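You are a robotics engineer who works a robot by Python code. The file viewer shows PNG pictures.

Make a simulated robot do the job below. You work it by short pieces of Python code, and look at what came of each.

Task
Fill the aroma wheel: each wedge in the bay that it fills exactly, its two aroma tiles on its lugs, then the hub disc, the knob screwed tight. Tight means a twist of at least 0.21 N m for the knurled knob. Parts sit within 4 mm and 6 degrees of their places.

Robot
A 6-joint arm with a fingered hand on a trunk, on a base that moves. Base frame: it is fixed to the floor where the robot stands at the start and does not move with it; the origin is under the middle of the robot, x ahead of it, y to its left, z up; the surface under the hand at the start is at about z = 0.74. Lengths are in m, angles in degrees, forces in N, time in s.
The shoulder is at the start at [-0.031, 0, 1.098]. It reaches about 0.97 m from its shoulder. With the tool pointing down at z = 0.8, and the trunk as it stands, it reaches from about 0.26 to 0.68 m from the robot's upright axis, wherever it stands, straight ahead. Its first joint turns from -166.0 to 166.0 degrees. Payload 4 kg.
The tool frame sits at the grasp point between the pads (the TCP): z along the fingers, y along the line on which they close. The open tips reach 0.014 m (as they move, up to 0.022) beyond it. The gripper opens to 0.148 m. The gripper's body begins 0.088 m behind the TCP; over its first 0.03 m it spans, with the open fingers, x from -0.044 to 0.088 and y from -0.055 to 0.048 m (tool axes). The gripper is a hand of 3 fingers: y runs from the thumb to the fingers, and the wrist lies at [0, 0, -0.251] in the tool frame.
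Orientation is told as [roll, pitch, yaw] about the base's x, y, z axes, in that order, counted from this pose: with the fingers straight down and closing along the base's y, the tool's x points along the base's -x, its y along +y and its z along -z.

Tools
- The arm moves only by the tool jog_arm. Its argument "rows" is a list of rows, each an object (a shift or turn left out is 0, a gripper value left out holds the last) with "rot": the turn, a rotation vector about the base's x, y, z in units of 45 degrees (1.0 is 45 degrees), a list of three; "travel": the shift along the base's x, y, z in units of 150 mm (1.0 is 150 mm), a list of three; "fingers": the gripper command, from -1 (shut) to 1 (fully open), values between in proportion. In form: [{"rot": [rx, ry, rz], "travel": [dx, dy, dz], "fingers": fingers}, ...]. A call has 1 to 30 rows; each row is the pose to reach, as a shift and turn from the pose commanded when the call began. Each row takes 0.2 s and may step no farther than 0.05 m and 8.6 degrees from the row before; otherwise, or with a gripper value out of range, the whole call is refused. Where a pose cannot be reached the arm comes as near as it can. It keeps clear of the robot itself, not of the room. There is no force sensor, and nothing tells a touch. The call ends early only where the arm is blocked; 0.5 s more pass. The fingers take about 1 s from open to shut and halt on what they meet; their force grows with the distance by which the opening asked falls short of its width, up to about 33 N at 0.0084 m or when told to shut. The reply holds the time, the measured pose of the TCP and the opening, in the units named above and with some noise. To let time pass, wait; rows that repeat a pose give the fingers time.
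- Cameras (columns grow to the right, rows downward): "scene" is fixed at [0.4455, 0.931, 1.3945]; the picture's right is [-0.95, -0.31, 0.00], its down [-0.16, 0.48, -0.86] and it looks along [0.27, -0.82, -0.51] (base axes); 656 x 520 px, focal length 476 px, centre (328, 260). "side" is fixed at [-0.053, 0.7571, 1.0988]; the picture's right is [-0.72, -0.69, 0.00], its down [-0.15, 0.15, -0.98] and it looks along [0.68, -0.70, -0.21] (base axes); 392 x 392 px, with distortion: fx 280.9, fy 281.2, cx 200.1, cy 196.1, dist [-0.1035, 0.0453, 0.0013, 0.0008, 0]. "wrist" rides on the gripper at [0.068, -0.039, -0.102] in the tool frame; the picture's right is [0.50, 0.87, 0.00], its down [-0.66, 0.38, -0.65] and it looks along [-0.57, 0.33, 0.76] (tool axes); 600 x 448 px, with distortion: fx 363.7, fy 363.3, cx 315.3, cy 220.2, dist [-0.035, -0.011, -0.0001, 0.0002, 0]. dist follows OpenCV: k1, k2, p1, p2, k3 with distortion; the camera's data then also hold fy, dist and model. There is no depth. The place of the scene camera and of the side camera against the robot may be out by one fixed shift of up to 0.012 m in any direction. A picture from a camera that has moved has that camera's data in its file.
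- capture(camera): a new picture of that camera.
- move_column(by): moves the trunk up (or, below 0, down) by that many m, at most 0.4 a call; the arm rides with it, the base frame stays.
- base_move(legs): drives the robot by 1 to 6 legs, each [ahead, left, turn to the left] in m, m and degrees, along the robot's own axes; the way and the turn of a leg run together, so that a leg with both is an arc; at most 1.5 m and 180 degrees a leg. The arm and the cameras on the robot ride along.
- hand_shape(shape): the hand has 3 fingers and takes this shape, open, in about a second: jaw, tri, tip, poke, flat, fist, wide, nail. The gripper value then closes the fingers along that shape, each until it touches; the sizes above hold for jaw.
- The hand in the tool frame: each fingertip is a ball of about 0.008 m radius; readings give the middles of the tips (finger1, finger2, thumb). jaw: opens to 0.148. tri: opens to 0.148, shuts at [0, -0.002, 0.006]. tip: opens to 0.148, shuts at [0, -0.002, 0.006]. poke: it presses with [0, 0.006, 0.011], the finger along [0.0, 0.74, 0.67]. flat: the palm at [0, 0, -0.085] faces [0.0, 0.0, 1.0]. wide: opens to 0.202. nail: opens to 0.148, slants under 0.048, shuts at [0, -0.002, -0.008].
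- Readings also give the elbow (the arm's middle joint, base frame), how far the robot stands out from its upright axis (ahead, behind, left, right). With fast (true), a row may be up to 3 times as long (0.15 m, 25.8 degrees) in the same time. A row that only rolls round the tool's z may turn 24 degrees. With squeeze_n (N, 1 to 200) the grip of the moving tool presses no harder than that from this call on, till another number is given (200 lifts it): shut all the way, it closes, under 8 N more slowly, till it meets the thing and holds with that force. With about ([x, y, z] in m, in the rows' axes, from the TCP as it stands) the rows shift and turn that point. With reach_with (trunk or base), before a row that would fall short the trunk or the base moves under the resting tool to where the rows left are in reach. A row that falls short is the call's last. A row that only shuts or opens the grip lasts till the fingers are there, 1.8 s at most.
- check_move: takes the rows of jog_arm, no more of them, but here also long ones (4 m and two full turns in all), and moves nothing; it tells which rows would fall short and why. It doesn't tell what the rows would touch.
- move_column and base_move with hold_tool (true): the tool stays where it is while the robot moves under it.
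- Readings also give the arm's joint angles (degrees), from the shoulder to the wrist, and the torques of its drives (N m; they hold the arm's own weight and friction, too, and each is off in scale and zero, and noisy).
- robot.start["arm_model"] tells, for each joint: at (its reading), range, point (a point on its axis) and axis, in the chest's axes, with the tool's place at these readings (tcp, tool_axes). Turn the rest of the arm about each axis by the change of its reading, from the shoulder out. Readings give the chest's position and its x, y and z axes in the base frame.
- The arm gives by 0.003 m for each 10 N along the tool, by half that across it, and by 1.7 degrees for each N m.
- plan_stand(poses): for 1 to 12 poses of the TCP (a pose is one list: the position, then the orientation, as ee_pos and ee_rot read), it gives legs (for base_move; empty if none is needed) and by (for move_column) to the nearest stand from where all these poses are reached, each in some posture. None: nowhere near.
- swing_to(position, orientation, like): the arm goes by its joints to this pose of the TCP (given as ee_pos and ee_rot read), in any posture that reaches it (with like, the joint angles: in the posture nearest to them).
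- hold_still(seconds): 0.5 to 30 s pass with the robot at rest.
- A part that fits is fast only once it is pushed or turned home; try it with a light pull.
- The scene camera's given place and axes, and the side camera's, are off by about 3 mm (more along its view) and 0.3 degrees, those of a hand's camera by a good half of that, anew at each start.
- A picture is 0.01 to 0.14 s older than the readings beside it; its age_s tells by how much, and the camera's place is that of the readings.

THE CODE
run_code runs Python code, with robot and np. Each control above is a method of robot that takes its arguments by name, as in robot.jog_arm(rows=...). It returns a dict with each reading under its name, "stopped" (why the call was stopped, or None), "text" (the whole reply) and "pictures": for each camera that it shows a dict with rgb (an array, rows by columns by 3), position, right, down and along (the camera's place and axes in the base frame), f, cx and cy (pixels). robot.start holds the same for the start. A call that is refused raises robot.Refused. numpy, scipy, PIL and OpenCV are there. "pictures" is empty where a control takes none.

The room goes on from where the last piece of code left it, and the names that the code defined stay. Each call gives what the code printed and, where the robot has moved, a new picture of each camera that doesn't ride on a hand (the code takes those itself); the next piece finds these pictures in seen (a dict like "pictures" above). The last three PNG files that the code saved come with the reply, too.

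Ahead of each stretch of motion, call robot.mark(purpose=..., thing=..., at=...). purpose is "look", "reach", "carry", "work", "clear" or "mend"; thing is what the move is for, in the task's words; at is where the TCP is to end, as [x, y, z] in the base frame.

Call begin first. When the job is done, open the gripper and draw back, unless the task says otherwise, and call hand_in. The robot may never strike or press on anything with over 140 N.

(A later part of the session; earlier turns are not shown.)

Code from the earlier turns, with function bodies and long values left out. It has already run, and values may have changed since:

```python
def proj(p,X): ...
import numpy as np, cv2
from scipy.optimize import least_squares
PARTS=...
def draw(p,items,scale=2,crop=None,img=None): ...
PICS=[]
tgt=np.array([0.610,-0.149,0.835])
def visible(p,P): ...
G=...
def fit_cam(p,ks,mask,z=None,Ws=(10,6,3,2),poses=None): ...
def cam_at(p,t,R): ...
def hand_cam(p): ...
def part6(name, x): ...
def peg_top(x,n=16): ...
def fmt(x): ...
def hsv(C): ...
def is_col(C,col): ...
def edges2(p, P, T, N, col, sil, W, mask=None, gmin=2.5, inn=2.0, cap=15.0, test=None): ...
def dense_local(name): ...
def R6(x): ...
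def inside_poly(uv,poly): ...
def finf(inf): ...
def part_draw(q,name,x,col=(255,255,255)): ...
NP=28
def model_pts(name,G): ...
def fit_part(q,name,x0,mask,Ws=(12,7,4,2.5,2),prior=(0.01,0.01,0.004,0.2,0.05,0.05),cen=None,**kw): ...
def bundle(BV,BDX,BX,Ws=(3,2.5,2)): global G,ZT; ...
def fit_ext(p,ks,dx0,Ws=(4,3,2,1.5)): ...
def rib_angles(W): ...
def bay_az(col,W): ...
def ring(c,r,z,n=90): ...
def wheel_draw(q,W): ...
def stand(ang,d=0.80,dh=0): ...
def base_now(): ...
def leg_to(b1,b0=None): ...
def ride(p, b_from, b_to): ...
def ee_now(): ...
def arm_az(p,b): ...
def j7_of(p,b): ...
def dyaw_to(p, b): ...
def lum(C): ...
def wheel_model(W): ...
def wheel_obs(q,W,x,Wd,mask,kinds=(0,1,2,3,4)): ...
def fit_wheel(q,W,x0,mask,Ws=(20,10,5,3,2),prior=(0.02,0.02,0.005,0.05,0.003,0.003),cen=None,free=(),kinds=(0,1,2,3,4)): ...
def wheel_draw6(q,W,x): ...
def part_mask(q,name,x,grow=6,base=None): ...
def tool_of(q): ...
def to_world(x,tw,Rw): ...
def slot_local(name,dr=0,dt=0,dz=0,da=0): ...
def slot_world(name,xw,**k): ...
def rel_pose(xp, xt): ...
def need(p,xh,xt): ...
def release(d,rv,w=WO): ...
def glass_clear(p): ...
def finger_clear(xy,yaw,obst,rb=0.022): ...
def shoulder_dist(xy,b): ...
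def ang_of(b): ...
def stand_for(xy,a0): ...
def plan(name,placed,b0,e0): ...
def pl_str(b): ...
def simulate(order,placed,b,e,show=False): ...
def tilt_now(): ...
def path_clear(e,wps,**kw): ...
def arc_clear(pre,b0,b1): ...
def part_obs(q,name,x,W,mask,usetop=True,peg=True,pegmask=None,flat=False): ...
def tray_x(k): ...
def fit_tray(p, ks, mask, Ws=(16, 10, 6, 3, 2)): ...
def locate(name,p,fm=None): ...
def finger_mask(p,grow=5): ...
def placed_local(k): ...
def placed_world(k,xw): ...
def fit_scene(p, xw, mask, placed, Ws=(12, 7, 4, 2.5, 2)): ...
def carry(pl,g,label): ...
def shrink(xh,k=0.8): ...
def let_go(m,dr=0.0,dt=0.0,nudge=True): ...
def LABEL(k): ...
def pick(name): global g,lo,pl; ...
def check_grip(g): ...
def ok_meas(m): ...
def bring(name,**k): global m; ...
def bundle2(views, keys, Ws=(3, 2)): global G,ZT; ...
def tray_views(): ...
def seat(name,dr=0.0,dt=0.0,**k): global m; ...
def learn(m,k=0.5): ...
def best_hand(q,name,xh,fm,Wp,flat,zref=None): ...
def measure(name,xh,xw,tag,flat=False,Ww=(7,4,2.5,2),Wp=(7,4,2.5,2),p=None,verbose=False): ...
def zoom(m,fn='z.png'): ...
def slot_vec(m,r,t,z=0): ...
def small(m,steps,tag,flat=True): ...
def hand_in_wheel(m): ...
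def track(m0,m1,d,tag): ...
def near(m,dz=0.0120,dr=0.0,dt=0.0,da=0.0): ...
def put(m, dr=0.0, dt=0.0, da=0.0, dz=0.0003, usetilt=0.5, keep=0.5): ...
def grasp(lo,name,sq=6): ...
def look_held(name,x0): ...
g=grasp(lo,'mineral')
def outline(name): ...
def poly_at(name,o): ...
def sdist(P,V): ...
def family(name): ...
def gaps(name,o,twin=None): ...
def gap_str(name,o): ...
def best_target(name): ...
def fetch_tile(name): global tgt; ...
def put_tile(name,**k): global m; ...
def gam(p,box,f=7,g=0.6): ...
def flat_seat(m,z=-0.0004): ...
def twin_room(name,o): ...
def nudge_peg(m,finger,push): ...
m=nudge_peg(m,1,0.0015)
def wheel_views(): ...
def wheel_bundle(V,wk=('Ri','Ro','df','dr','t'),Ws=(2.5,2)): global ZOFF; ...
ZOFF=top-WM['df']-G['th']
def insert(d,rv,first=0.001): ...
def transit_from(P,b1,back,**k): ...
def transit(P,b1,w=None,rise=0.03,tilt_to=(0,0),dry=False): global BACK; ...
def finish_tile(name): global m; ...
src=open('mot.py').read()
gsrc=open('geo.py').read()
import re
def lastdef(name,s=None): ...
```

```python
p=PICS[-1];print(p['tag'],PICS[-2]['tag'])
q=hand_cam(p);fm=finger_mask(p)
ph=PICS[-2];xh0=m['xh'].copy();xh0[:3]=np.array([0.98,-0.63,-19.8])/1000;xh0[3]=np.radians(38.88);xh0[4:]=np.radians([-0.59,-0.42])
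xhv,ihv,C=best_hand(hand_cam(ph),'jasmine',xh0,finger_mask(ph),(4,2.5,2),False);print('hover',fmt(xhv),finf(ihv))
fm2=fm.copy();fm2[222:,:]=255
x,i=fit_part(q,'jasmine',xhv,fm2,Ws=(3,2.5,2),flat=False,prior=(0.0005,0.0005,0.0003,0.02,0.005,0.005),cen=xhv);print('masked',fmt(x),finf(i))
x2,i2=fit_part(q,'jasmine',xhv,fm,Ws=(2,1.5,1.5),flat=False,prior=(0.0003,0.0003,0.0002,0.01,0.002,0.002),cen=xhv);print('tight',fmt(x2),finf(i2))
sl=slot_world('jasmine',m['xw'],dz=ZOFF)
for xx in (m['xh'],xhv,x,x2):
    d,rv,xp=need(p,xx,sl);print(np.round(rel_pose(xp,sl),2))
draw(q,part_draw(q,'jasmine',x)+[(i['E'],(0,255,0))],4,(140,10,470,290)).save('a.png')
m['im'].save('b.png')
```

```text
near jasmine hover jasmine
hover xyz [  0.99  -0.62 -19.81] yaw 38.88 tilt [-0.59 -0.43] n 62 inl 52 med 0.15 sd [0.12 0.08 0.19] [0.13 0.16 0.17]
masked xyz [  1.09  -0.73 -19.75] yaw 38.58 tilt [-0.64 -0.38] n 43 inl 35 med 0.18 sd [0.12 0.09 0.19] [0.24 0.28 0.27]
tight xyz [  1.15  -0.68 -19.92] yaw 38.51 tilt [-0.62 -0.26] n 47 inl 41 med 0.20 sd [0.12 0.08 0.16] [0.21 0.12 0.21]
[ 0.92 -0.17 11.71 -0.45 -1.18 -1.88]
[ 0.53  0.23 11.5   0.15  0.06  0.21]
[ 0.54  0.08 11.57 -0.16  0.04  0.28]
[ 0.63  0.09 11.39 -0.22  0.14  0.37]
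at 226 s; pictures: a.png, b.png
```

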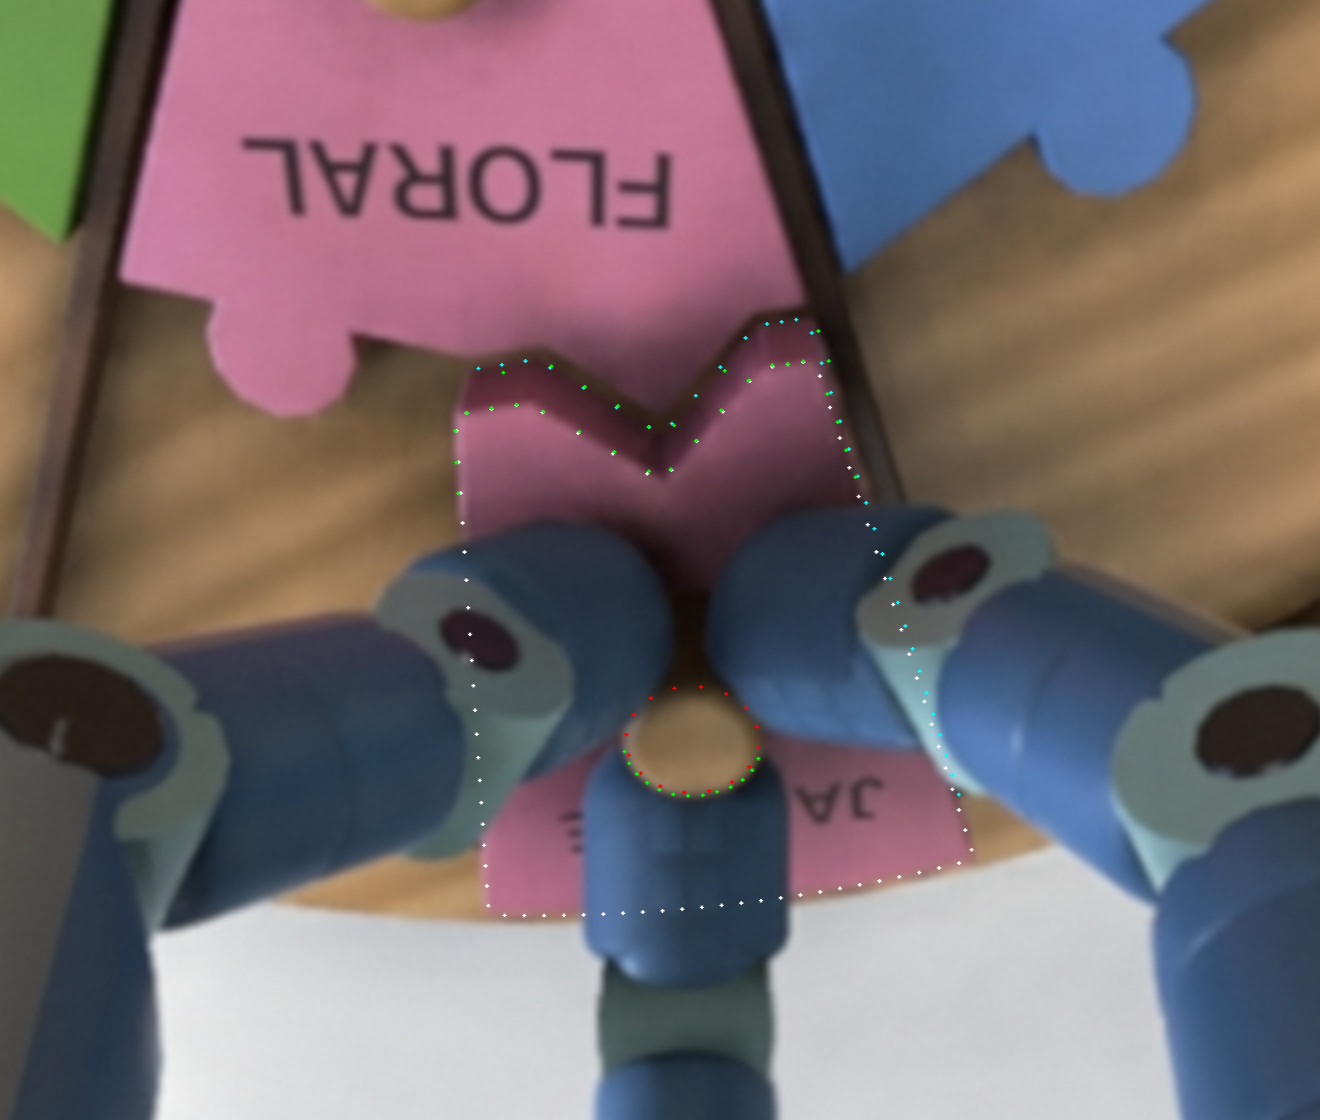

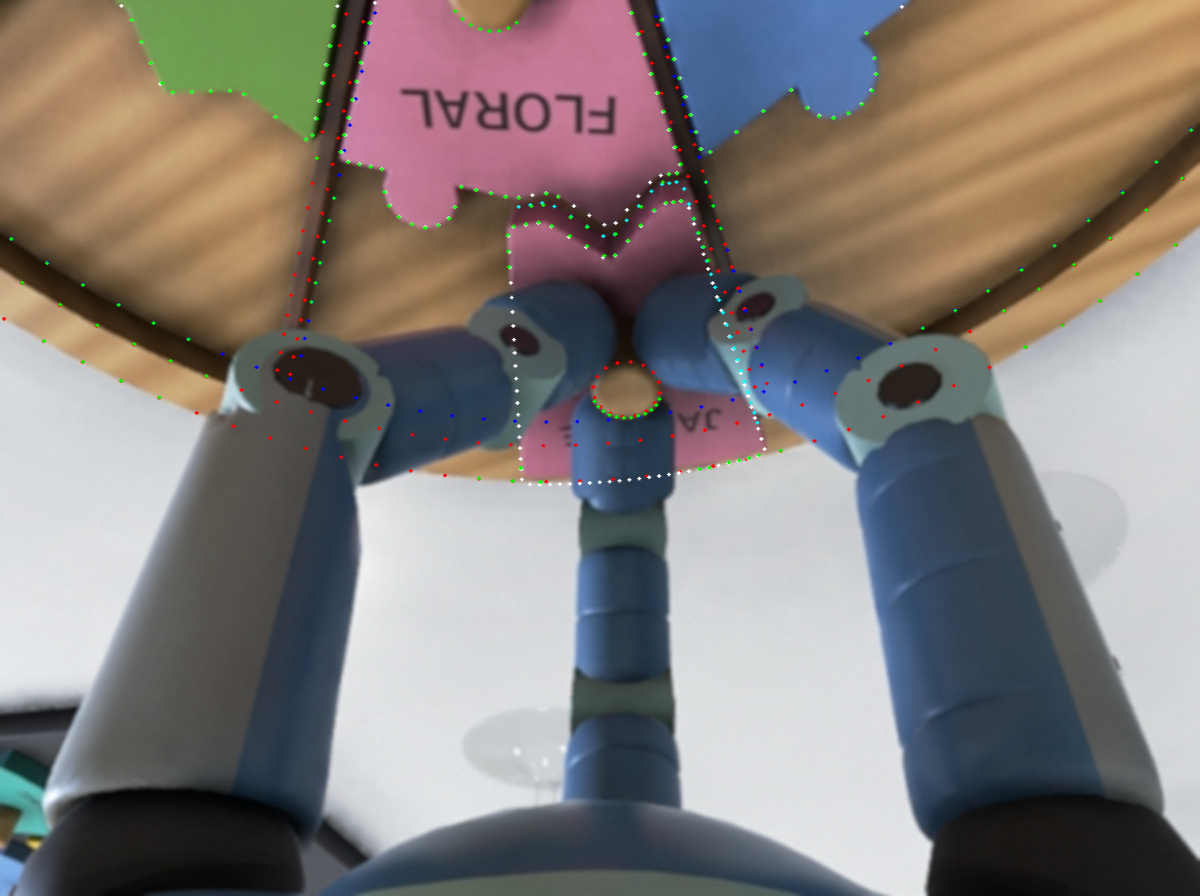

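```python
m['xh']=(x+xhv)/2;d,rv,xp=need(p,m['xh'],sl);m['rel']=rel_pose(xp,sl);m['ih']=i;print(np.round(m['rel'],2),np.round(m['err']*1000,2),tgt)
put_tile('jasmine')
```

```text
[ 0.54  0.16 11.53 -0.    0.05  0.25] [ 0.08 -0.22 -0.49] [ 0.44281438  0.10603325 -0.00351397]
put [  0.07  -0.02 -11.23] [-0.  0.  0.]
{'stopped': None, 'time': 228.3, 'ee_pos': [1.0482, 0.2485, 0.7803], 'ee_rot': [0.4, 0.8, -152.8], 'grip_width': 0.0081, 'robot x, y, heading': [0.7126, 0.8029, -77.7]}
 j [-17.4, 61.7, 0.0, 53.3, -2.2, 56.1, 3.6] tq [-3.37, -24.05, 0.16, -5.33, -0.1, -0.07, 0.28] tips [[0.0104, 0.0048, 0.0061], [-0.0102, 0.0066, 0.0062], [0.0004, -0.0111, 0.0053]]
in jasmine | hand xyz [  1.05  -0.78 -19.58] yaw 38.07 tilt [-0.68 -0.3 ] n 46 inl 46 med 0.16 sd [0.15 0.1  0.25] [0.14 0.18 0.21]
  wheel xyz [1092.69  354.42  759.85] yaw 332.17 tilt [ 0.08 -0.11] n 132 inl 130 med 0.07 sd [0.14 0.13 0.16] [0.08 0.08 0.07] nw 47
  others {'floral': [0.1, 0.2, -0.4, 42.0], 'orchard': [0.1, -0.3, 0.1, 20.0], 'mineral': [0.3, 0.2, -0.2, 23.0]}
  IN SLOT (r,t,z,yaw,tilts) [ 0.45  0.06  1.43 -0.64  0.09  0.42]
  track put cmd(rad,tan) [0.05 0.05] err [-0.12 -0.05  0.98]
gaps {'wedge': 0.45, 'rib': 0.58, 'rim': 0.3}
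room for twin 0.55 of 0.60
let go [ 0.04 -0.01 -1.23] [0.   0.   0.45]
{'stopped': None, 'time': 229.8, 'ee_pos': [1.0477, 0.2488, 0.779], 'ee_rot': [0.5, 0.9, -152.3], 'grip_width': 0.0285, 'robot x, y, heading': [0.7126, 0.8029, -77.7]}
 j [-17.4, 61.8, 0.0, 53.3, -2.2, 56.0, 3.1] tq [-2.82, -23.4, 0.4, -5.71, -0.09, 0.01, 0.29] tips [[0.0191, 0.0105, 0.0058], [-0.0204, 0.011, 0.006], [0.0002, -0.0215, 0.0062]]
released jasmine | hand xyz [  1.04  -0.78 -19.84] yaw 38.44 tilt [-1.15 -0.77] n 55 inl 49 med 0.14 sd [0.13 0.08 0.2 ] [0.09 0.16 0.16]
  wheel xyz [1093.71  353.27  759.73] yaw 332.26 tilt [ 0.1  -0.17] n 131 inl 129 med 0.08 sd [0.14 0.14 0.15] [0.09 0.07 0.06] nw 46
  others {'floral': [0.1, 0.2, -0.5, 42.0], 'orchard': [0.1, -0.3, 0.1, 20.0], 'mineral': [0.3, 0.1, -0.2, 23.0]}
  IN SLOT (r,t,z,yaw,tilts) [ 0.16 -0.21 -0.09  0.17 -0.58  0.33]
SEATED jasmine [ 0.21 -0.22 -0.1   0.18 -0.    0.  ] n 56 inl 44 med 0.28 sd [0.04 0.06 0.02] [0.11 0.02 0.02] {'wedge': 0.51, 'rib': 0.96, 'rim': 0.67}
room for twin 0.67
at 230 s; pictures: scene, side, a.png
```

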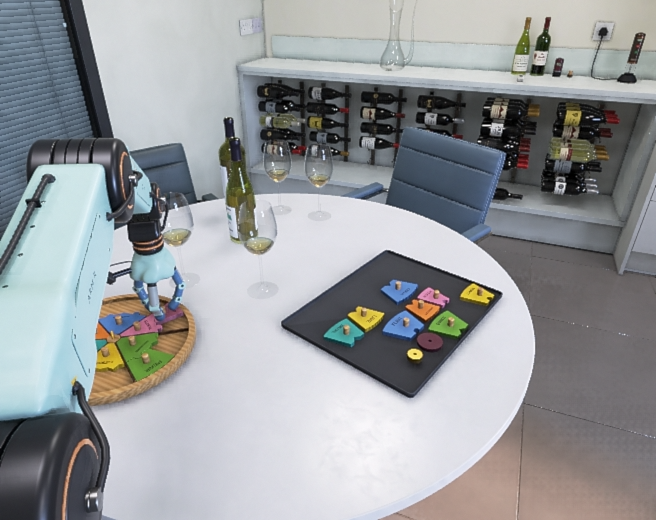

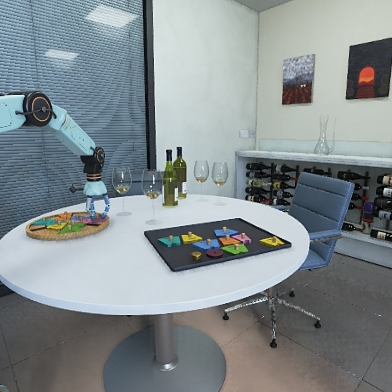

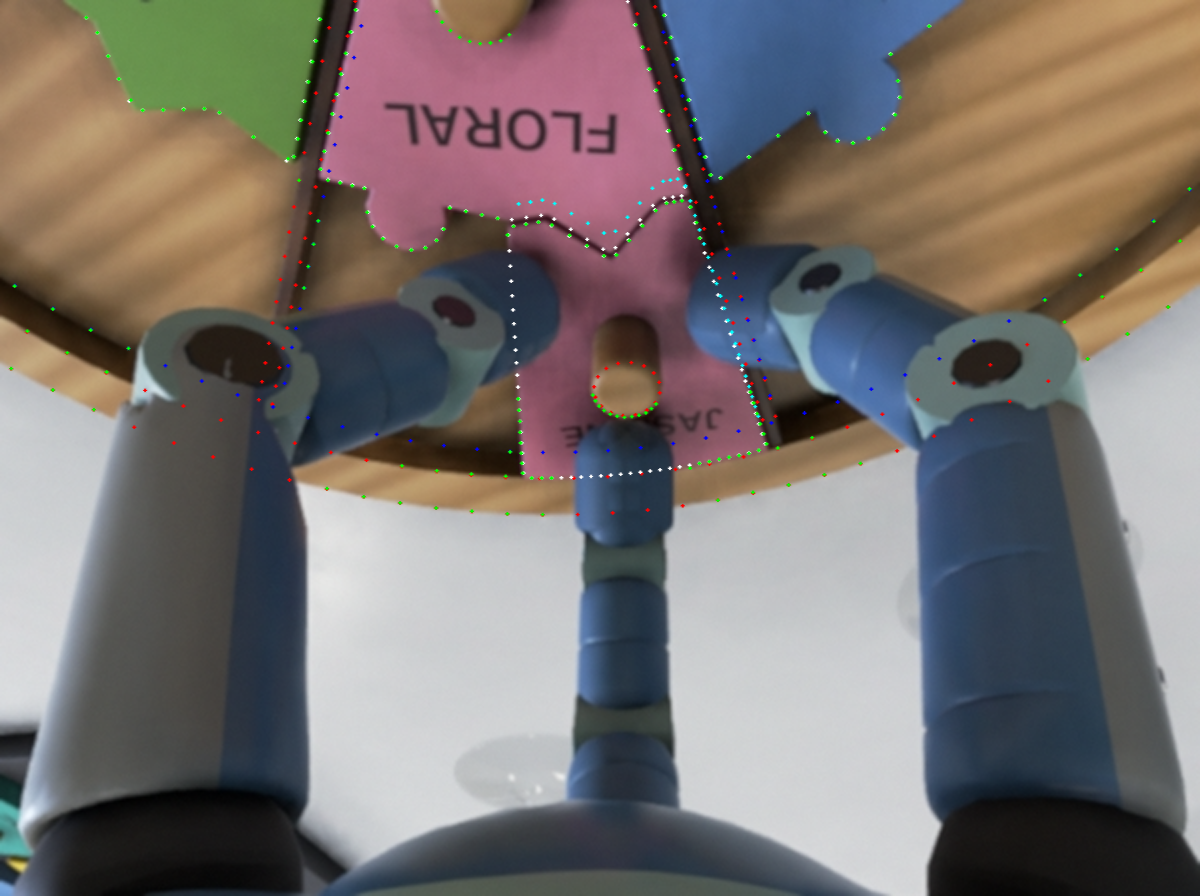

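```python
fetch_tile('thyme')
```

```text
thyme    T 102 W 102 yaw -153->-61 j7 -29->-68 turns 1 92 fingers 19.0 glass 154
transit d [-0.402 -0.072  0.051] turn -1 j7 -31 bow 0.03 glass 0.050 arc [1 1]
{'stopped': None, 'time': 232.8, 'ee_pos': [0.6453, 0.1774, 0.8303], 'ee_rot': [-0.2, -0.3, -153.3], 'grip_width': 0.0289, 'robot x, y, heading': [0.7127, 0.803, -77.7]}
 j [17.9, 53.8, 0.0, 61.0, 2.8, 56.8, -33.6] tq [-1.09, -23.12, 0.29, -5.78, -0.15, -0.1, 0.34] tips [[0.0191, 0.0105, 0.0058], [-0.0191, 0.0113, 0.0061], [0.0002, -0.0215, 0.0062]]
camera off [ 1.2 -1.1 -0.5  0.5  0.   0.5] med 0.07 n 389
found thyme xyz [645.43 177.18 751.36] yaw -21.53 tilt [ 0.01 -0.01] n 68 inl 67 med 0.08 sd [0.04 0.06 0.13] [0.1  0.06 0.06] | off [ 0.  0. -0.] | move [  1.3  -0.5 -59.6]
{'stopped': None, 'time': 235.4, 'ee_pos': [0.6468, 0.1757, 0.7719], 'ee_rot': [0.3, 0.2, -153.1], 'grip_width': 0.0099, 'robot x, y, heading': [0.7126, 0.803, -77.7]}
 j [17.6, 59.9, 0.0, 58.8, 3.6, 52.7, -34.1] tq [-0.52, -23.21, 0.27, -5.77, -0.11, -0.02, 0.28] tips [[0.0106, 0.006, 0.0053], [-0.01, 0.0063, 0.0062], [-0.0005, -0.0134, 0.0056]]
held xyz [ -0.49  -2.02 -20.06] yaw 133.12 tilt [-0.37  0.59] n 55 inl 55 med 0.07 sd [0.07 0.06 0.13] [0.13 0.16 0.17]
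target [-0.   -0.09 -0.08] {'wedge': 0.88, 'rib': 0.94, 'rim': 0.97, 'twin': 1.14}
transit d [0.486 0.285 0.063] turn 90 j7 -72 bow 0.00 glass 0.102 arc [1 1]
{'stopped': None, 'time': 239.0, 'ee_pos': [1.1339, 0.4621, 0.8334], 'ee_rot': [-0.3, -0.1, -62.7], 'grip_width': 0.0093, 'robot x, y, heading': [0.7126, 0.803, -77.7]}
 j [-36.9, 41.7, 0.0, 89.4, -8.3, 42.2, -62.3] tq [-3.5, -20.19, 0.34, -4.62, -0.03, -0.07, 0.26] tips [[0.0103, 0.0053, 0.0048], [-0.0095, 0.0048, 0.0069], [-0.0003, -0.0122, 0.0055]]
hover thyme | hand xyz [ -0.52  -2.38 -19.82] yaw 133.10 tilt [-0.23  1.29] n 26 inl 26 med 0.05 sd [0.4  0.41 0.83] [0.37 0.41 0.93]
  wheel xyz [1092.39  351.77  758.73] yaw 332.22 tilt [0.2  0.01] n 357 inl 351 med 0.08 sd [0.07 0.07 0.1 ] [0.04 0.05 0.05] nw 52
  others {'floral': [0.2, 0.3, -0.3, 44.0], 'stone': [-1.0, -0.3, -0.3, 15.0], 'citrus': [0.5, -0.8, -0.0, 73.0], 'herbal': [-0.2, -0.3, 0.5, 27.0], 'orchard': [0.0, -0.1, -0.0, 41.0], 'mineral': [0.5, 0.2, -0.2, 43.0], 'fennel': [0.7, -0.6, 0.1, 6.0], 'peach': [0.5, 0.1, -0.1, 56.0]}
  IN SLOT (r,t,z,yaw,tilts) [ 2.57 -0.05 54.29 -0.01  1.21 -0.3 ]
near [ -1.1  -2.1 -42.3] [-0.48 -0.89 -0.07]
{'stopped': None, 'time': 240.5, 'ee_pos': [1.1323, 0.459, 0.7907], 'ee_rot': [0.2, -1.1, -62.6], 'grip_width': 0.0093, 'robot x, y, heading': [0.7126, 0.8029, -77.7]}
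 j [-36.2, 45.7, 0.0, 89.9, -9.2, 36.5, -61.8] tq [-4.26, -20.74, 0.59, -4.31, -0.18, -0.08, 0.33] tips [[0.0103, 0.0053, 0.0048], [-0.0095, 0.0048, 0.0069], [-0.0003, -0.0122, 0.0055]]
near thyme | hand xyz [ -0.34  -1.84 -21.25] yaw 134.41 tilt [-0.71  5.61] n 62 inl 62 med 0.05 sd [0.07 0.08 0.19] [0.27 0.35 0.65]
  wheel xyz [1093.33  353.31  760.45] yaw 332.28 tilt [0.01 0.02] n 322 inl 313 med 0.09 sd [0.08 0.07 0.07] [0.04 0.04 0.04] nw 50
  others {'floral': [0.3, 0.3, -0.3, 21.0], 'stone': [-0.9, -0.4, -0.2, 27.0], 'citrus': [0.5, -0.8, -0.0, 74.0], 'herbal': [-0.5, -0.2, 0.3, 25.0], 'orchard': [-0.1, 0.1, 0.0, 27.0], 'mineral': [0.5, 0.3, -0.1, 25.0], 'fennel': [-0.5, -0.4, 0.3, 29.0], 'peach': [0.1, 0.0, -0.0, 44.0]}
  IN SLOT (r,t,z,yaw,tilts) [-0.51 -0.73 10.63  1.22  3.5  -2.64]
  track near cmd(rad,tan) [ 0.58 -2.34] err [ 0.24 -0.57 -0.32]
target [-0.   -0.09 -0.08] {'wedge': 0.88, 'rib': 0.94, 'rim': 0.97, 'twin': 1.14} now {'wedge': -0.39, 'rib': 0.6, 'rim': 0.66, 'twin': 0.13}
at 241 s; pictures: scene, side, a.png, b.png, c.png
```

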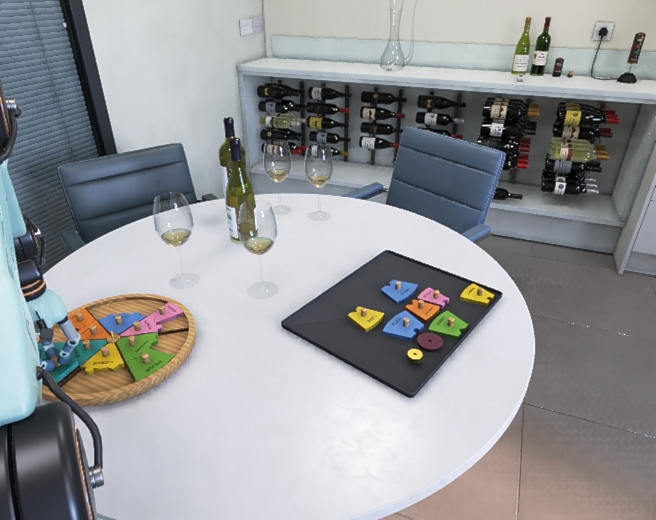

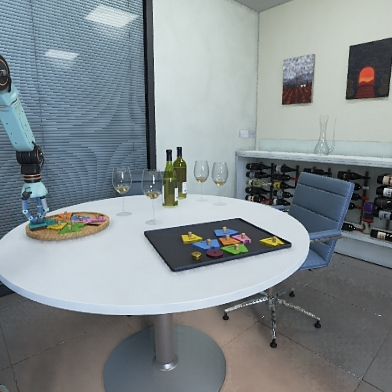

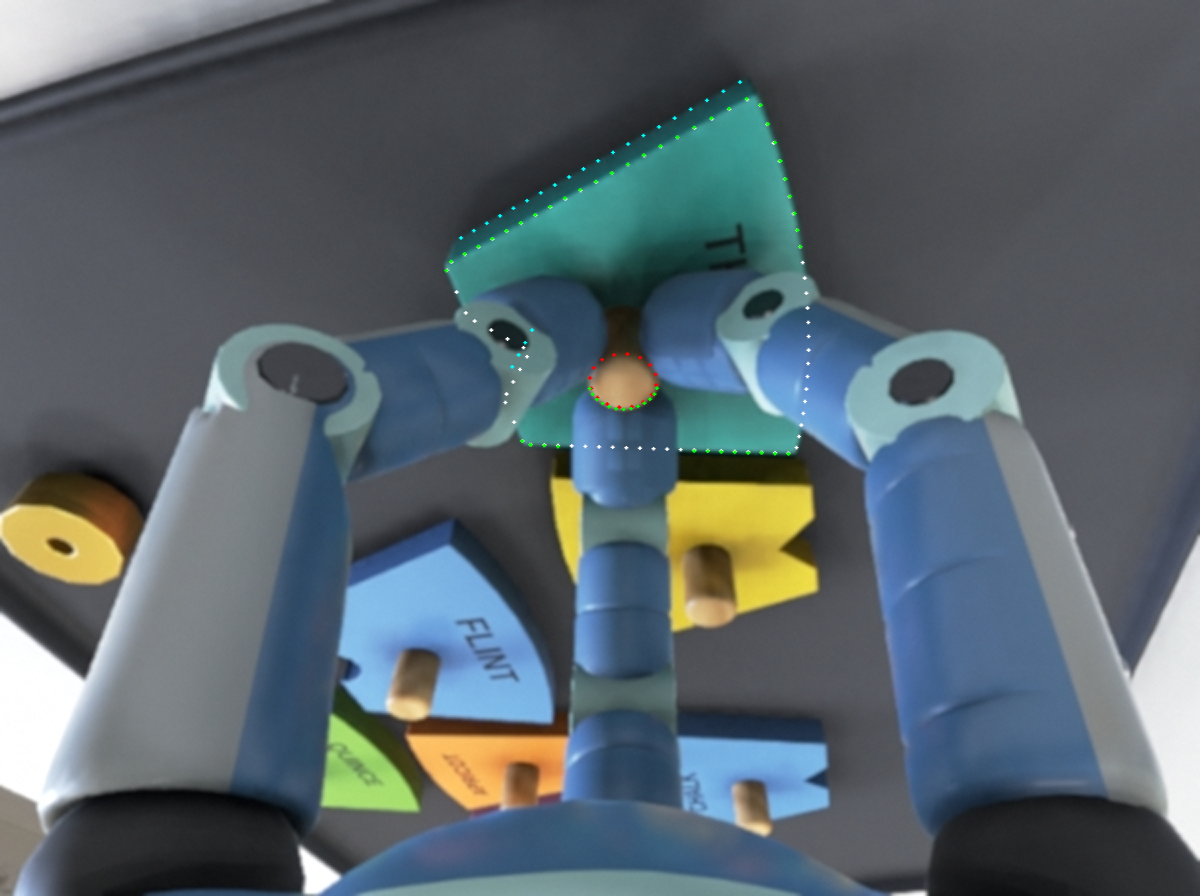

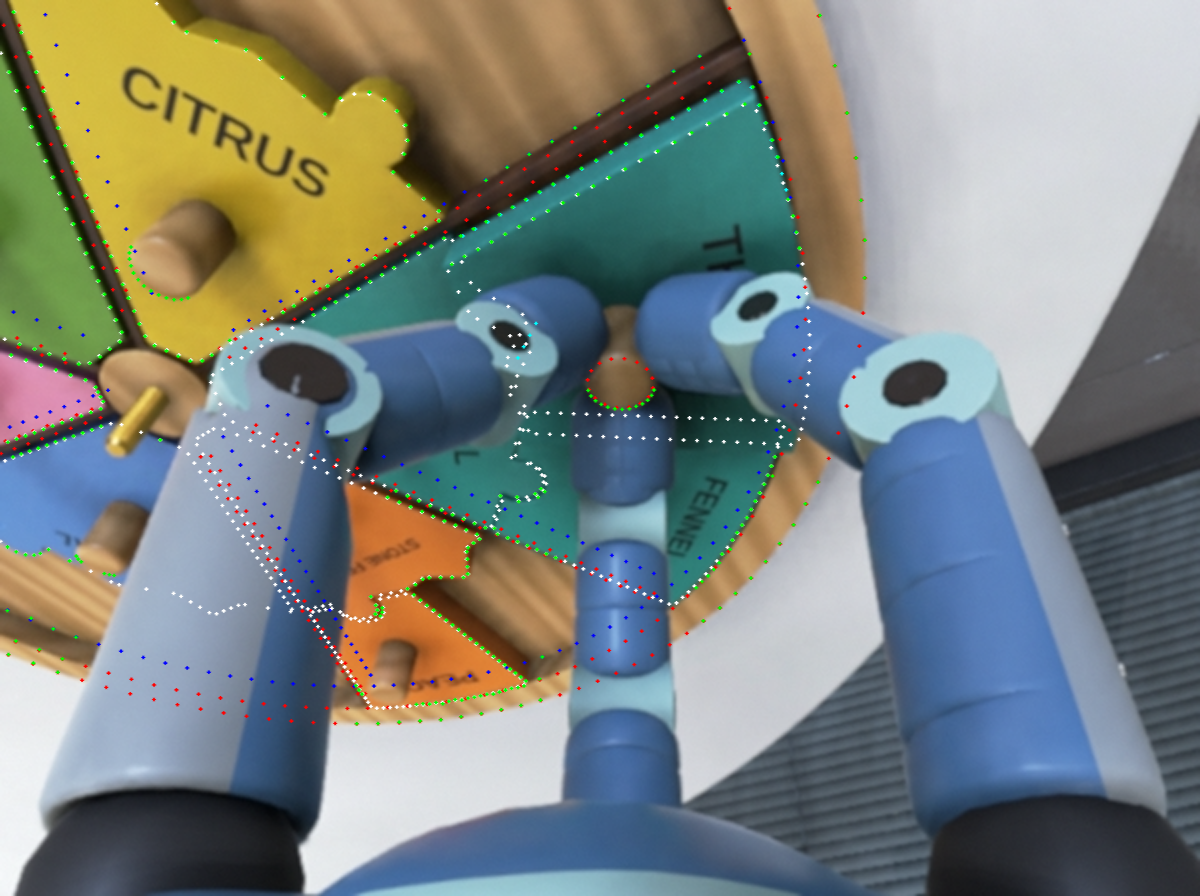

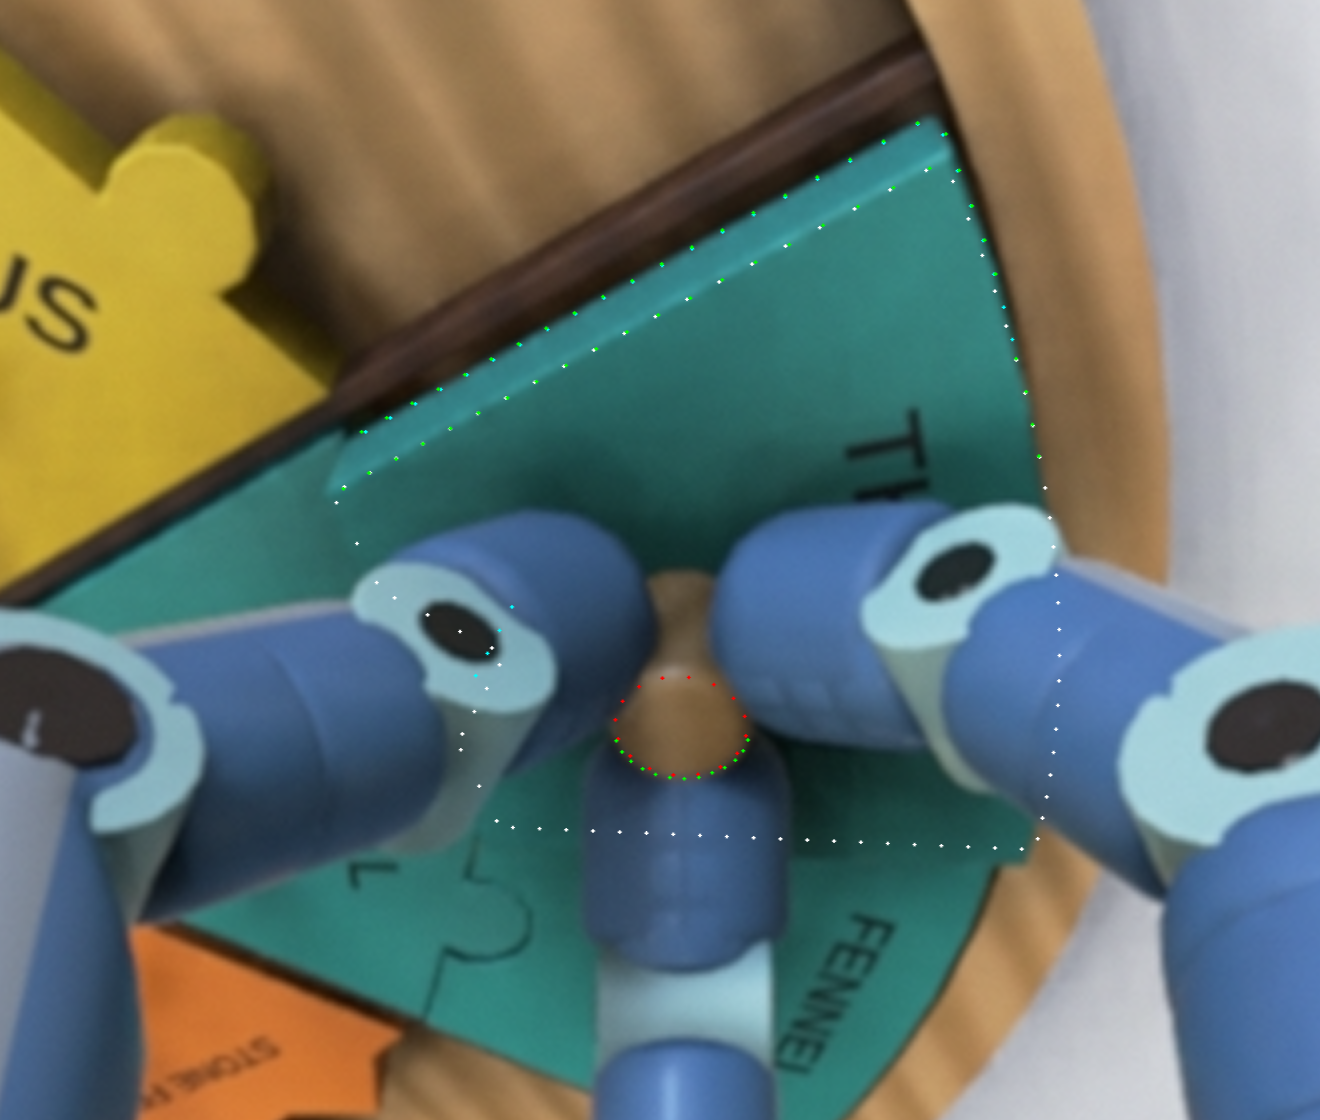

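```python
code='''
def plain_obs(q,name,x,W,mask,gmin=1.2):
    L,Nl,U,n=model_pts(name,G);R=R6(x);A=L@R.T+x[:3];N=Nl@R.T;T=np.cross(R[:,2],N)
    P=A[:n];Pb=A[2*n:3*n];I=np.arange(n);ut=proj(q,P);ub=proj(q,Pb);face=((q['position']-P)*N).sum(1)>0
    tp=proj(q,P+1e-4*T)-ut;tp/=np.linalg.norm(tp,axis=1,keepdims=True);d=ub-ut;wall=abs(tp[:,0]*d[:,1]-tp[:,1]*d[:,0])
    col=PARTS[name][0];test=lambda a,b:is_col(a,col)
    E,m,ok,con,g=edges2(q,P,T,N,None,None,W,mask,test=test,gmin=gmin,cap=6);ok&=~face|(wall>5)
    out=[((I+n*face)[ok],E[ok],m[ok],con[ok],np.where(face,0.6,1.0)[ok])]
    E,m,ok,con,g=edges2(q,Pb,T,N,None,None,W,mask,test=test,gmin=gmin,cap=6);ok&=face&(wall>5)&(inside_poly(ub,ut)<-1.0)
    out.append(((I+2*n)[ok],E[ok],m[ok],con[ok],np.full(ok.sum(),0.5)))
    Pp=A[3*n:];Np=U@R.T;v=q['position']-Pp;v[:,2]=0;v/=np.linalg.norm(v,axis=1,keepdims=True)
    E,m,ok,con,g=edges2(q,Pp,np.cross(R[:,2],Np),Np,'wood',np.ones(NP,bool),W,None);ok&=(v*Np).sum(1)<-0.15
    out.append(((np.arange(NP)+3*n)[ok],E[ok],m[ok],con[ok],np.full(ok.sum(),0.7)))
    return [np.concatenate(a) for a in zip(*out)]
def fit_plain(q,name,x0,mask,Ws=(3,2,1.5),prior=(0.0006,0.0006,0.0003,0.02,0.012,0.012),cen=None):
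    x=np.array(x0,float);cen=x.copy() if cen is None else np.array(cen,float);pr=np.array(prior);LL=model_pts(name,G)[0]
    for Wd in Ws:
        I,E,m,con,w=plain_obs(q,name,x,Wd,mask);L=LL[I]
        f=lambda y:((proj(q,L@R6(y).T+y[:3])-E)*m).sum(1)+G['eb']*con
        s=least_squares(lambda y:np.r_[f(y)*w,(y-cen)/pr*0.3],x,loss='cauchy',f_scale=0.4,x_scale=[1e-3]*3+[0.02]*3);x=s.x
    r=f(x);J=s.jac;sd=np.sqrt(np.diag(np.linalg.inv(J.T@J)))*0.3
    return x,dict(n=len(r),med=round(float(np.median(abs(r))),2),inl=int((abs(r)<0.7).sum()),E=E,sd=sd,r=r,I=I)
def set_hand(m,x,i):
    m['xh']=x;m['ih']=i;sl=slot_world(m['name'],m['xw'],dz=ZOFF);m['rel']=rel_pose(need(m['p'],x,sl)[2],sl);print('  IN SLOT',np.round(m['rel'],2))
def refit(m,x0,mask=None,**k):
    x,i=fit_plain(hand_cam(m['p']),m['name'],x0,finger_mask(m['p'],2) if mask is None else mask,**k);print('refit',fmt(x),finf(i));set_hand(m,x,i);return m
'''
exec(code);open('mot.py','a').write(code)
ph=PICS[-2];print(ph['tag'])
xv,iv=fit_plain(hand_cam(ph),'thyme',g['xh'],finger_mask(ph,2));print('hover',fmt(xv),finf(iv))
draw(hand_cam(ph),part_draw(hand_cam(ph),'thyme',xv)+[(iv['E'],(0,255,0))],4,(140,10,470,290)).save('b.png')
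refit(m,xv);zoom(m,'c.png')
```

```text
hover thyme
hover xyz [ -0.33  -2.2  -19.82] yaw 132.96 tilt [-0.87  0.82] n 77 inl 73 med 0.29 sd [0.06 0.05 0.14] [0.1  0.15 0.2 ]
refit xyz [ -0.25  -2.2  -19.9 ] yaw 132.97 tilt [-1.39  1.34] n 76 inl 66 med 0.38 sd [0.07 0.06 0.15] [0.14 0.23 0.3 ]
  IN SLOT [-0.81 -0.51 11.98 -0.24  0.84  0.78]
at 241 s; pictures: b.png, c.png
```

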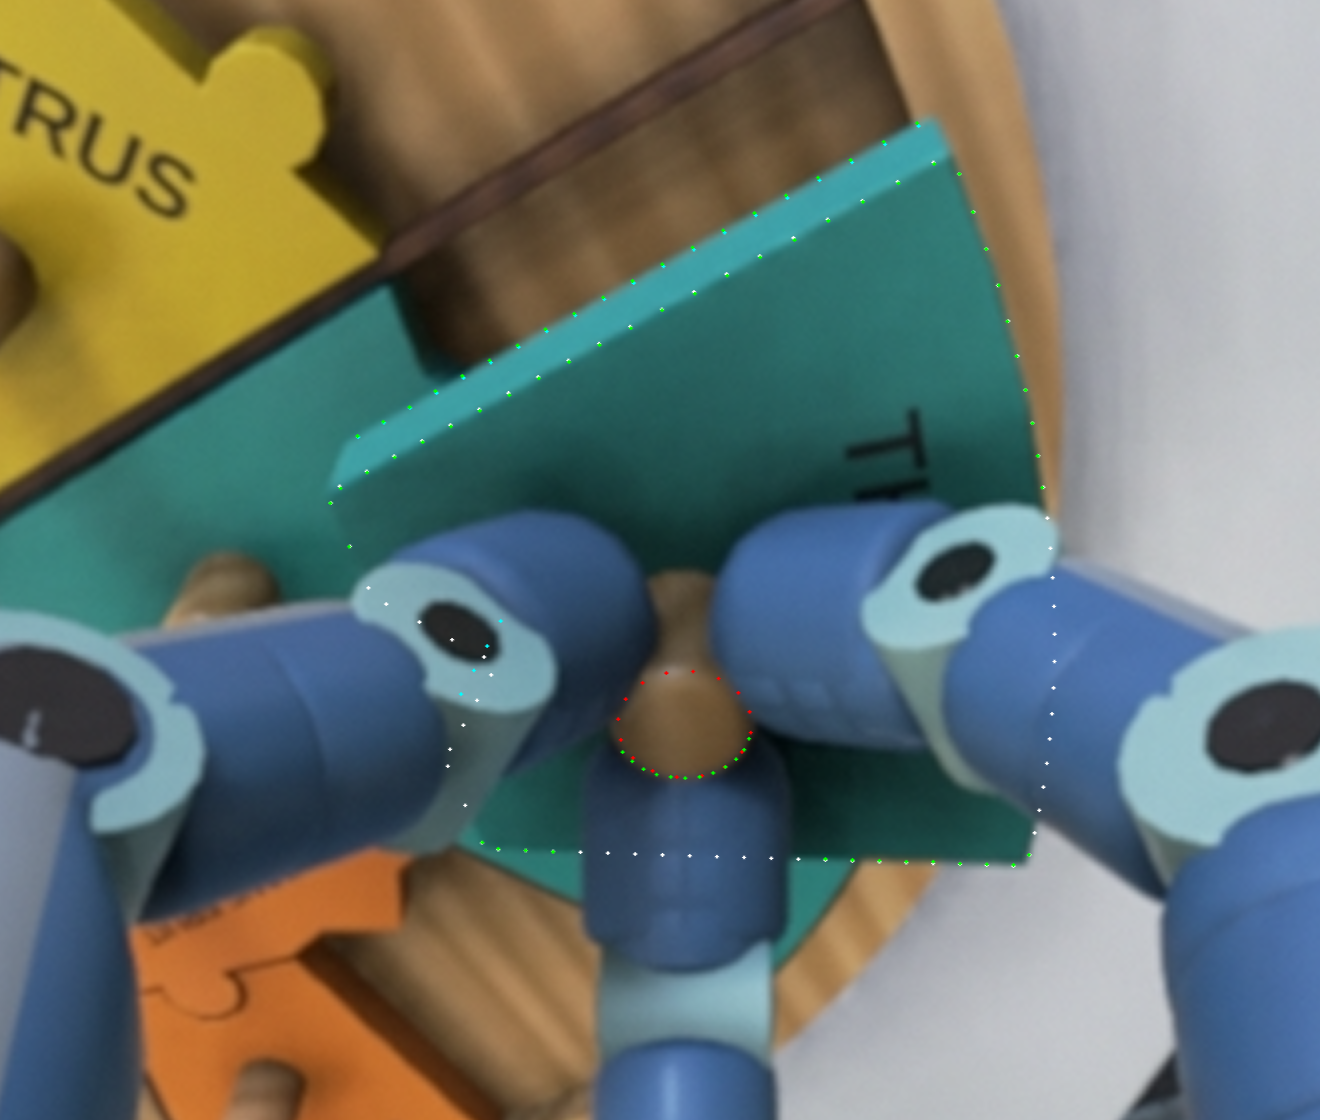

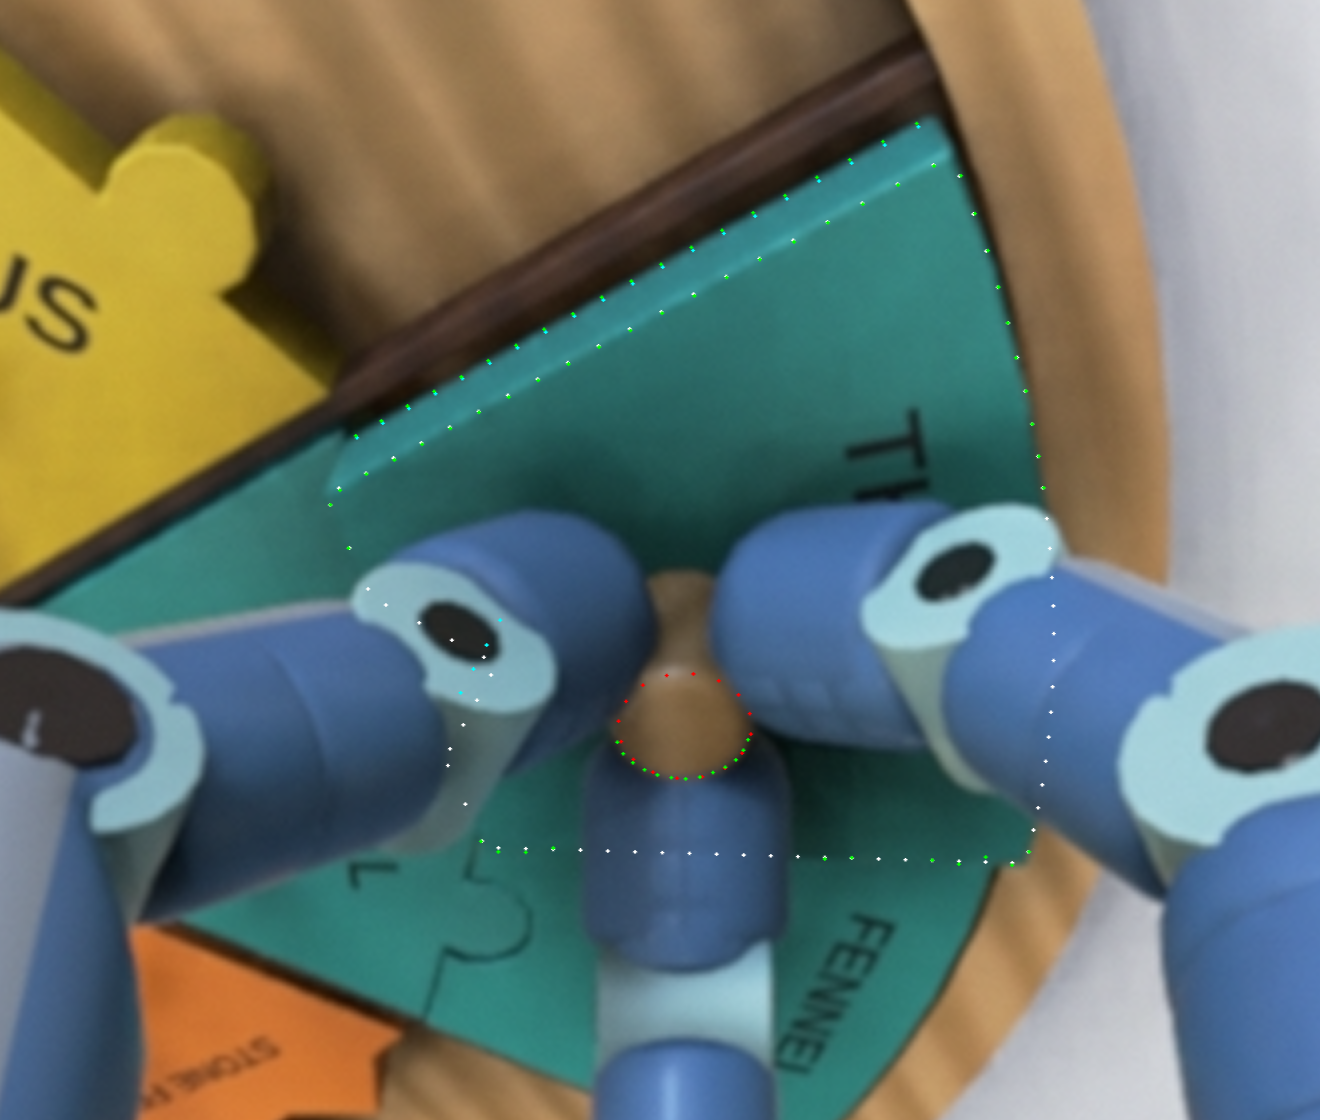

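```python
code='''
def plain_score(q,name,x,fm):
    I,E,m_,con,w=plain_obs(q,name,x,2.0,fm);r=((proj(q,model_pts(name,G)[0][I]@R6(x).T+x[:3])-E)*m_).sum(1)+G['eb']*con
    return float((np.exp(-0.5*(r/0.55)**2)*w).sum())
def best_hand(q,name,xh,fm,Wp,flat,zref=None):
    C=[];cen=np.array(xh,float)
    for fl,Ws in ((True,Wp),(True,(3,2.5,2)))+(() if flat else ((False,Wp),(False,(3,2.5,2)))):
        try: C.append(fit_part(q,name,cen,fm,Ws=Ws,flat=fl,prior=(0.004,0.004,0.0012,0.1,0.04,0.04),cen=cen)+(fl,))
        except Exception as e: pass
    for fl in ((True,) if flat else (True,False)):
        try: C.append(fit_part(q,name,cen,fm,Ws=(3,2,1.5),flat=fl,prior=(0.0006,0.0006,0.0003,0.02,0.008,0.008),cen=cen)+('tight',))
        except Exception as e: pass
    if not flat:
        try: C.append(fit_plain(q,name,cen,fm,prior=(0.0006,0.0006,0.0003,0.02,0.008,0.008))+('plain',))
        except Exception as e: pass
    pen=lambda x:min(3,0.25*np.degrees(np.linalg.norm(x[4:]-cen[4:]))**2+(1000*(x[2]-cen[2]))**2)
    for c in C: c[1]['score']=plain_score(q,name,c[0],fm)-pen(c[0])
    C.sort(key=lambda c:-c[1]['score'])
    return C[0][0],C[0][1],C
'''
old_best_hand=best_hand
exec(code);open('mot.py','a').write(code)
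for pp in PICS[-2:]:
    x,i,C=best_hand(hand_cam(pp),'thyme',g['xh'],finger_mask(pp),(7,4,2.5,2),False)
    for x_,i_,fl in C: print(pp['tag'],fl,fmt(x_),finf(i_)[:28],'%.1f'%i_['score'])
```

```text
hover thyme plain xyz [ -0.29  -2.23 -19.87] yaw 132.84 tilt [-0.98  0.7 ] n 74 inl 69 med 0.29 sd [0.0 44.2
hover thyme False xyz [ -0.32  -2.16 -20.06] yaw 133.03 tilt [-0.38  1.4 ] n 65 inl 63 med 0.34 sd [0.0 41.5
hover thyme False xyz [ -0.32  -2.16 -20.06] yaw 133.03 tilt [-0.37  1.4 ] n 65 inl 63 med 0.34 sd [0.0 41.5
hover thyme tight xyz [ -0.22  -2.08 -20.24] yaw 132.92 tilt [-0.38  1.26] n 55 inl 55 med 0.20 sd [0.0 41.1
hover thyme tight xyz [ -0.45  -2.34 -19.91] yaw 133.01 tilt [-0.3   1.19] n 26 inl 26 med 0.08 sd [0.1 38.1
hover thyme True xyz [ -0.52  -2.38 -19.82] yaw 133.10 tilt [-0.23  1.29] n 26 inl 26 med 0.05 sd [0.4 36.8
hover thyme True xyz [ -2.45  -4.35 -15.76] yaw 134.22 tilt [-1.63 -2.86] n 38 inl 32 med 0.19 sd [0.1 25.2
near thyme plain xyz [ -0.13  -2.19 -20.11] yaw 132.69 tilt [-1.85  0.68] n 72 inl 62 med 0.37 sd [0.0 35.6
near thyme True xyz [ -0.44  -2.4  -19.87] yaw 133.07 tilt [-0.37  1.24] n 23 inl 23 med 0.08 sd [0.4 34.3
near thyme tight xyz [ -0.4   -2.37 -19.92] yaw 133.02 tilt [-0.39  1.09] n 23 inl 23 med 0.10 sd [0.1 34.2
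near thyme True xyz [ -0.43  -2.39 -19.88] yaw 133.07 tilt [-0.37  1.25] n 23 inl 23 med 0.08 sd [0.4 34.2
near thyme False xyz [ -0.32  -1.86 -21.23] yaw 134.34 tilt [-0.79  5.42] n 62 inl 62 med 0.06 sd [0.0 33.2
near thyme False xyz [ -0.34  -1.85 -21.21] yaw 134.34 tilt [-0.76  5.45] n 62 inl 62 med 0.06 sd [0.0 33.2
near thyme tight xyz [ -0.32  -1.86 -21.19] yaw 134.32 tilt [-0.71  5.35] n 62 inl 62 med 0.06 sd [0.0 33.0
at 241 s; pictures: none, as the robot has not moved
```

```python
x=np.r_[np.array([-0.38,-2.3,-19.9])/1000,np.radians([133.0,-0.5,1.0])];set_hand(m,x,m['ih'])
put_tile('thyme')
```

```text
IN SLOT [-0.8  -0.35 11.98 -0.2  -0.01  0.36]
put [  0.02   0.57 -11.68] [ 0. -0.  0.]
{'stopped': None, 'time': 242.2, 'ee_pos': [1.132, 0.4604, 0.7801], 'ee_rot': [0.1, -1.1, -62.6], 'grip_width': 0.0091, 'robot x, y, heading': [0.7126, 0.803, -77.7]}
 j [-36.1, 46.9, 0.0, 89.7, -9.4, 35.5, -61.6] tq [-3.79, -20.71, 0.38, -4.59, -0.18, -0.09, 0.31] tips [[0.0103, 0.0053, 0.0048], [-0.0095, 0.0048, 0.0069], [-0.0003, -0.0122, 0.0055]]
in thyme | hand xyz [ -1.12  -2.69 -19.11] yaw 132.99 tilt [-0.49  1.68] n 43 inl 42 med 0.12 sd [0.08 0.08 0.13] [0.19 0.23 0.39]
  wheel xyz [1091.74  350.7   758.57] yaw 332.26 tilt [0.1  0.21] n 292 inl 283 med 0.08 sd [0.08 0.07 0.07] [0.04 0.04 0.03] nw 48
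  others {'floral': [0.3, 0.3, -0.3, 16.0], 'stone': [-0.8, -0.4, -0.2, 26.0], 'citrus': [0.5, -0.8, 0.0, 68.0], 'herbal': [-0.5, -0.1, 0.1, 25.0], 'orchard': [-0.1, 0.0, -0.0, 20.0], 'mineral': [0.5, 0.3, -0.2, 17.0], 'fennel': [-0.2, -0.5, 1.1, 31.0], 'peach': [-0.2, 0.0, -0.0, 41.0]}
  IN SLOT (r,t,z,yaw,tilts) [ 0.68  1.17  2.23 -0.21  0.46 -0.08]
  track put cmd(rad,tan) [-0.37  0.44] err [-0.69  0.48  1.2 ]
gaps {'wedge': 1.12, 'rib': -0.14, 'rim': -0.07, 'twin': 2.45}
Traceback (most recent call last):
  File "code76", line 2, in <module>
    put_tile('thyme')
    ~~~~~~~~^^^^^^^^^
AssertionError: not seated
at 242 s; pictures: scene, side, a.png
```

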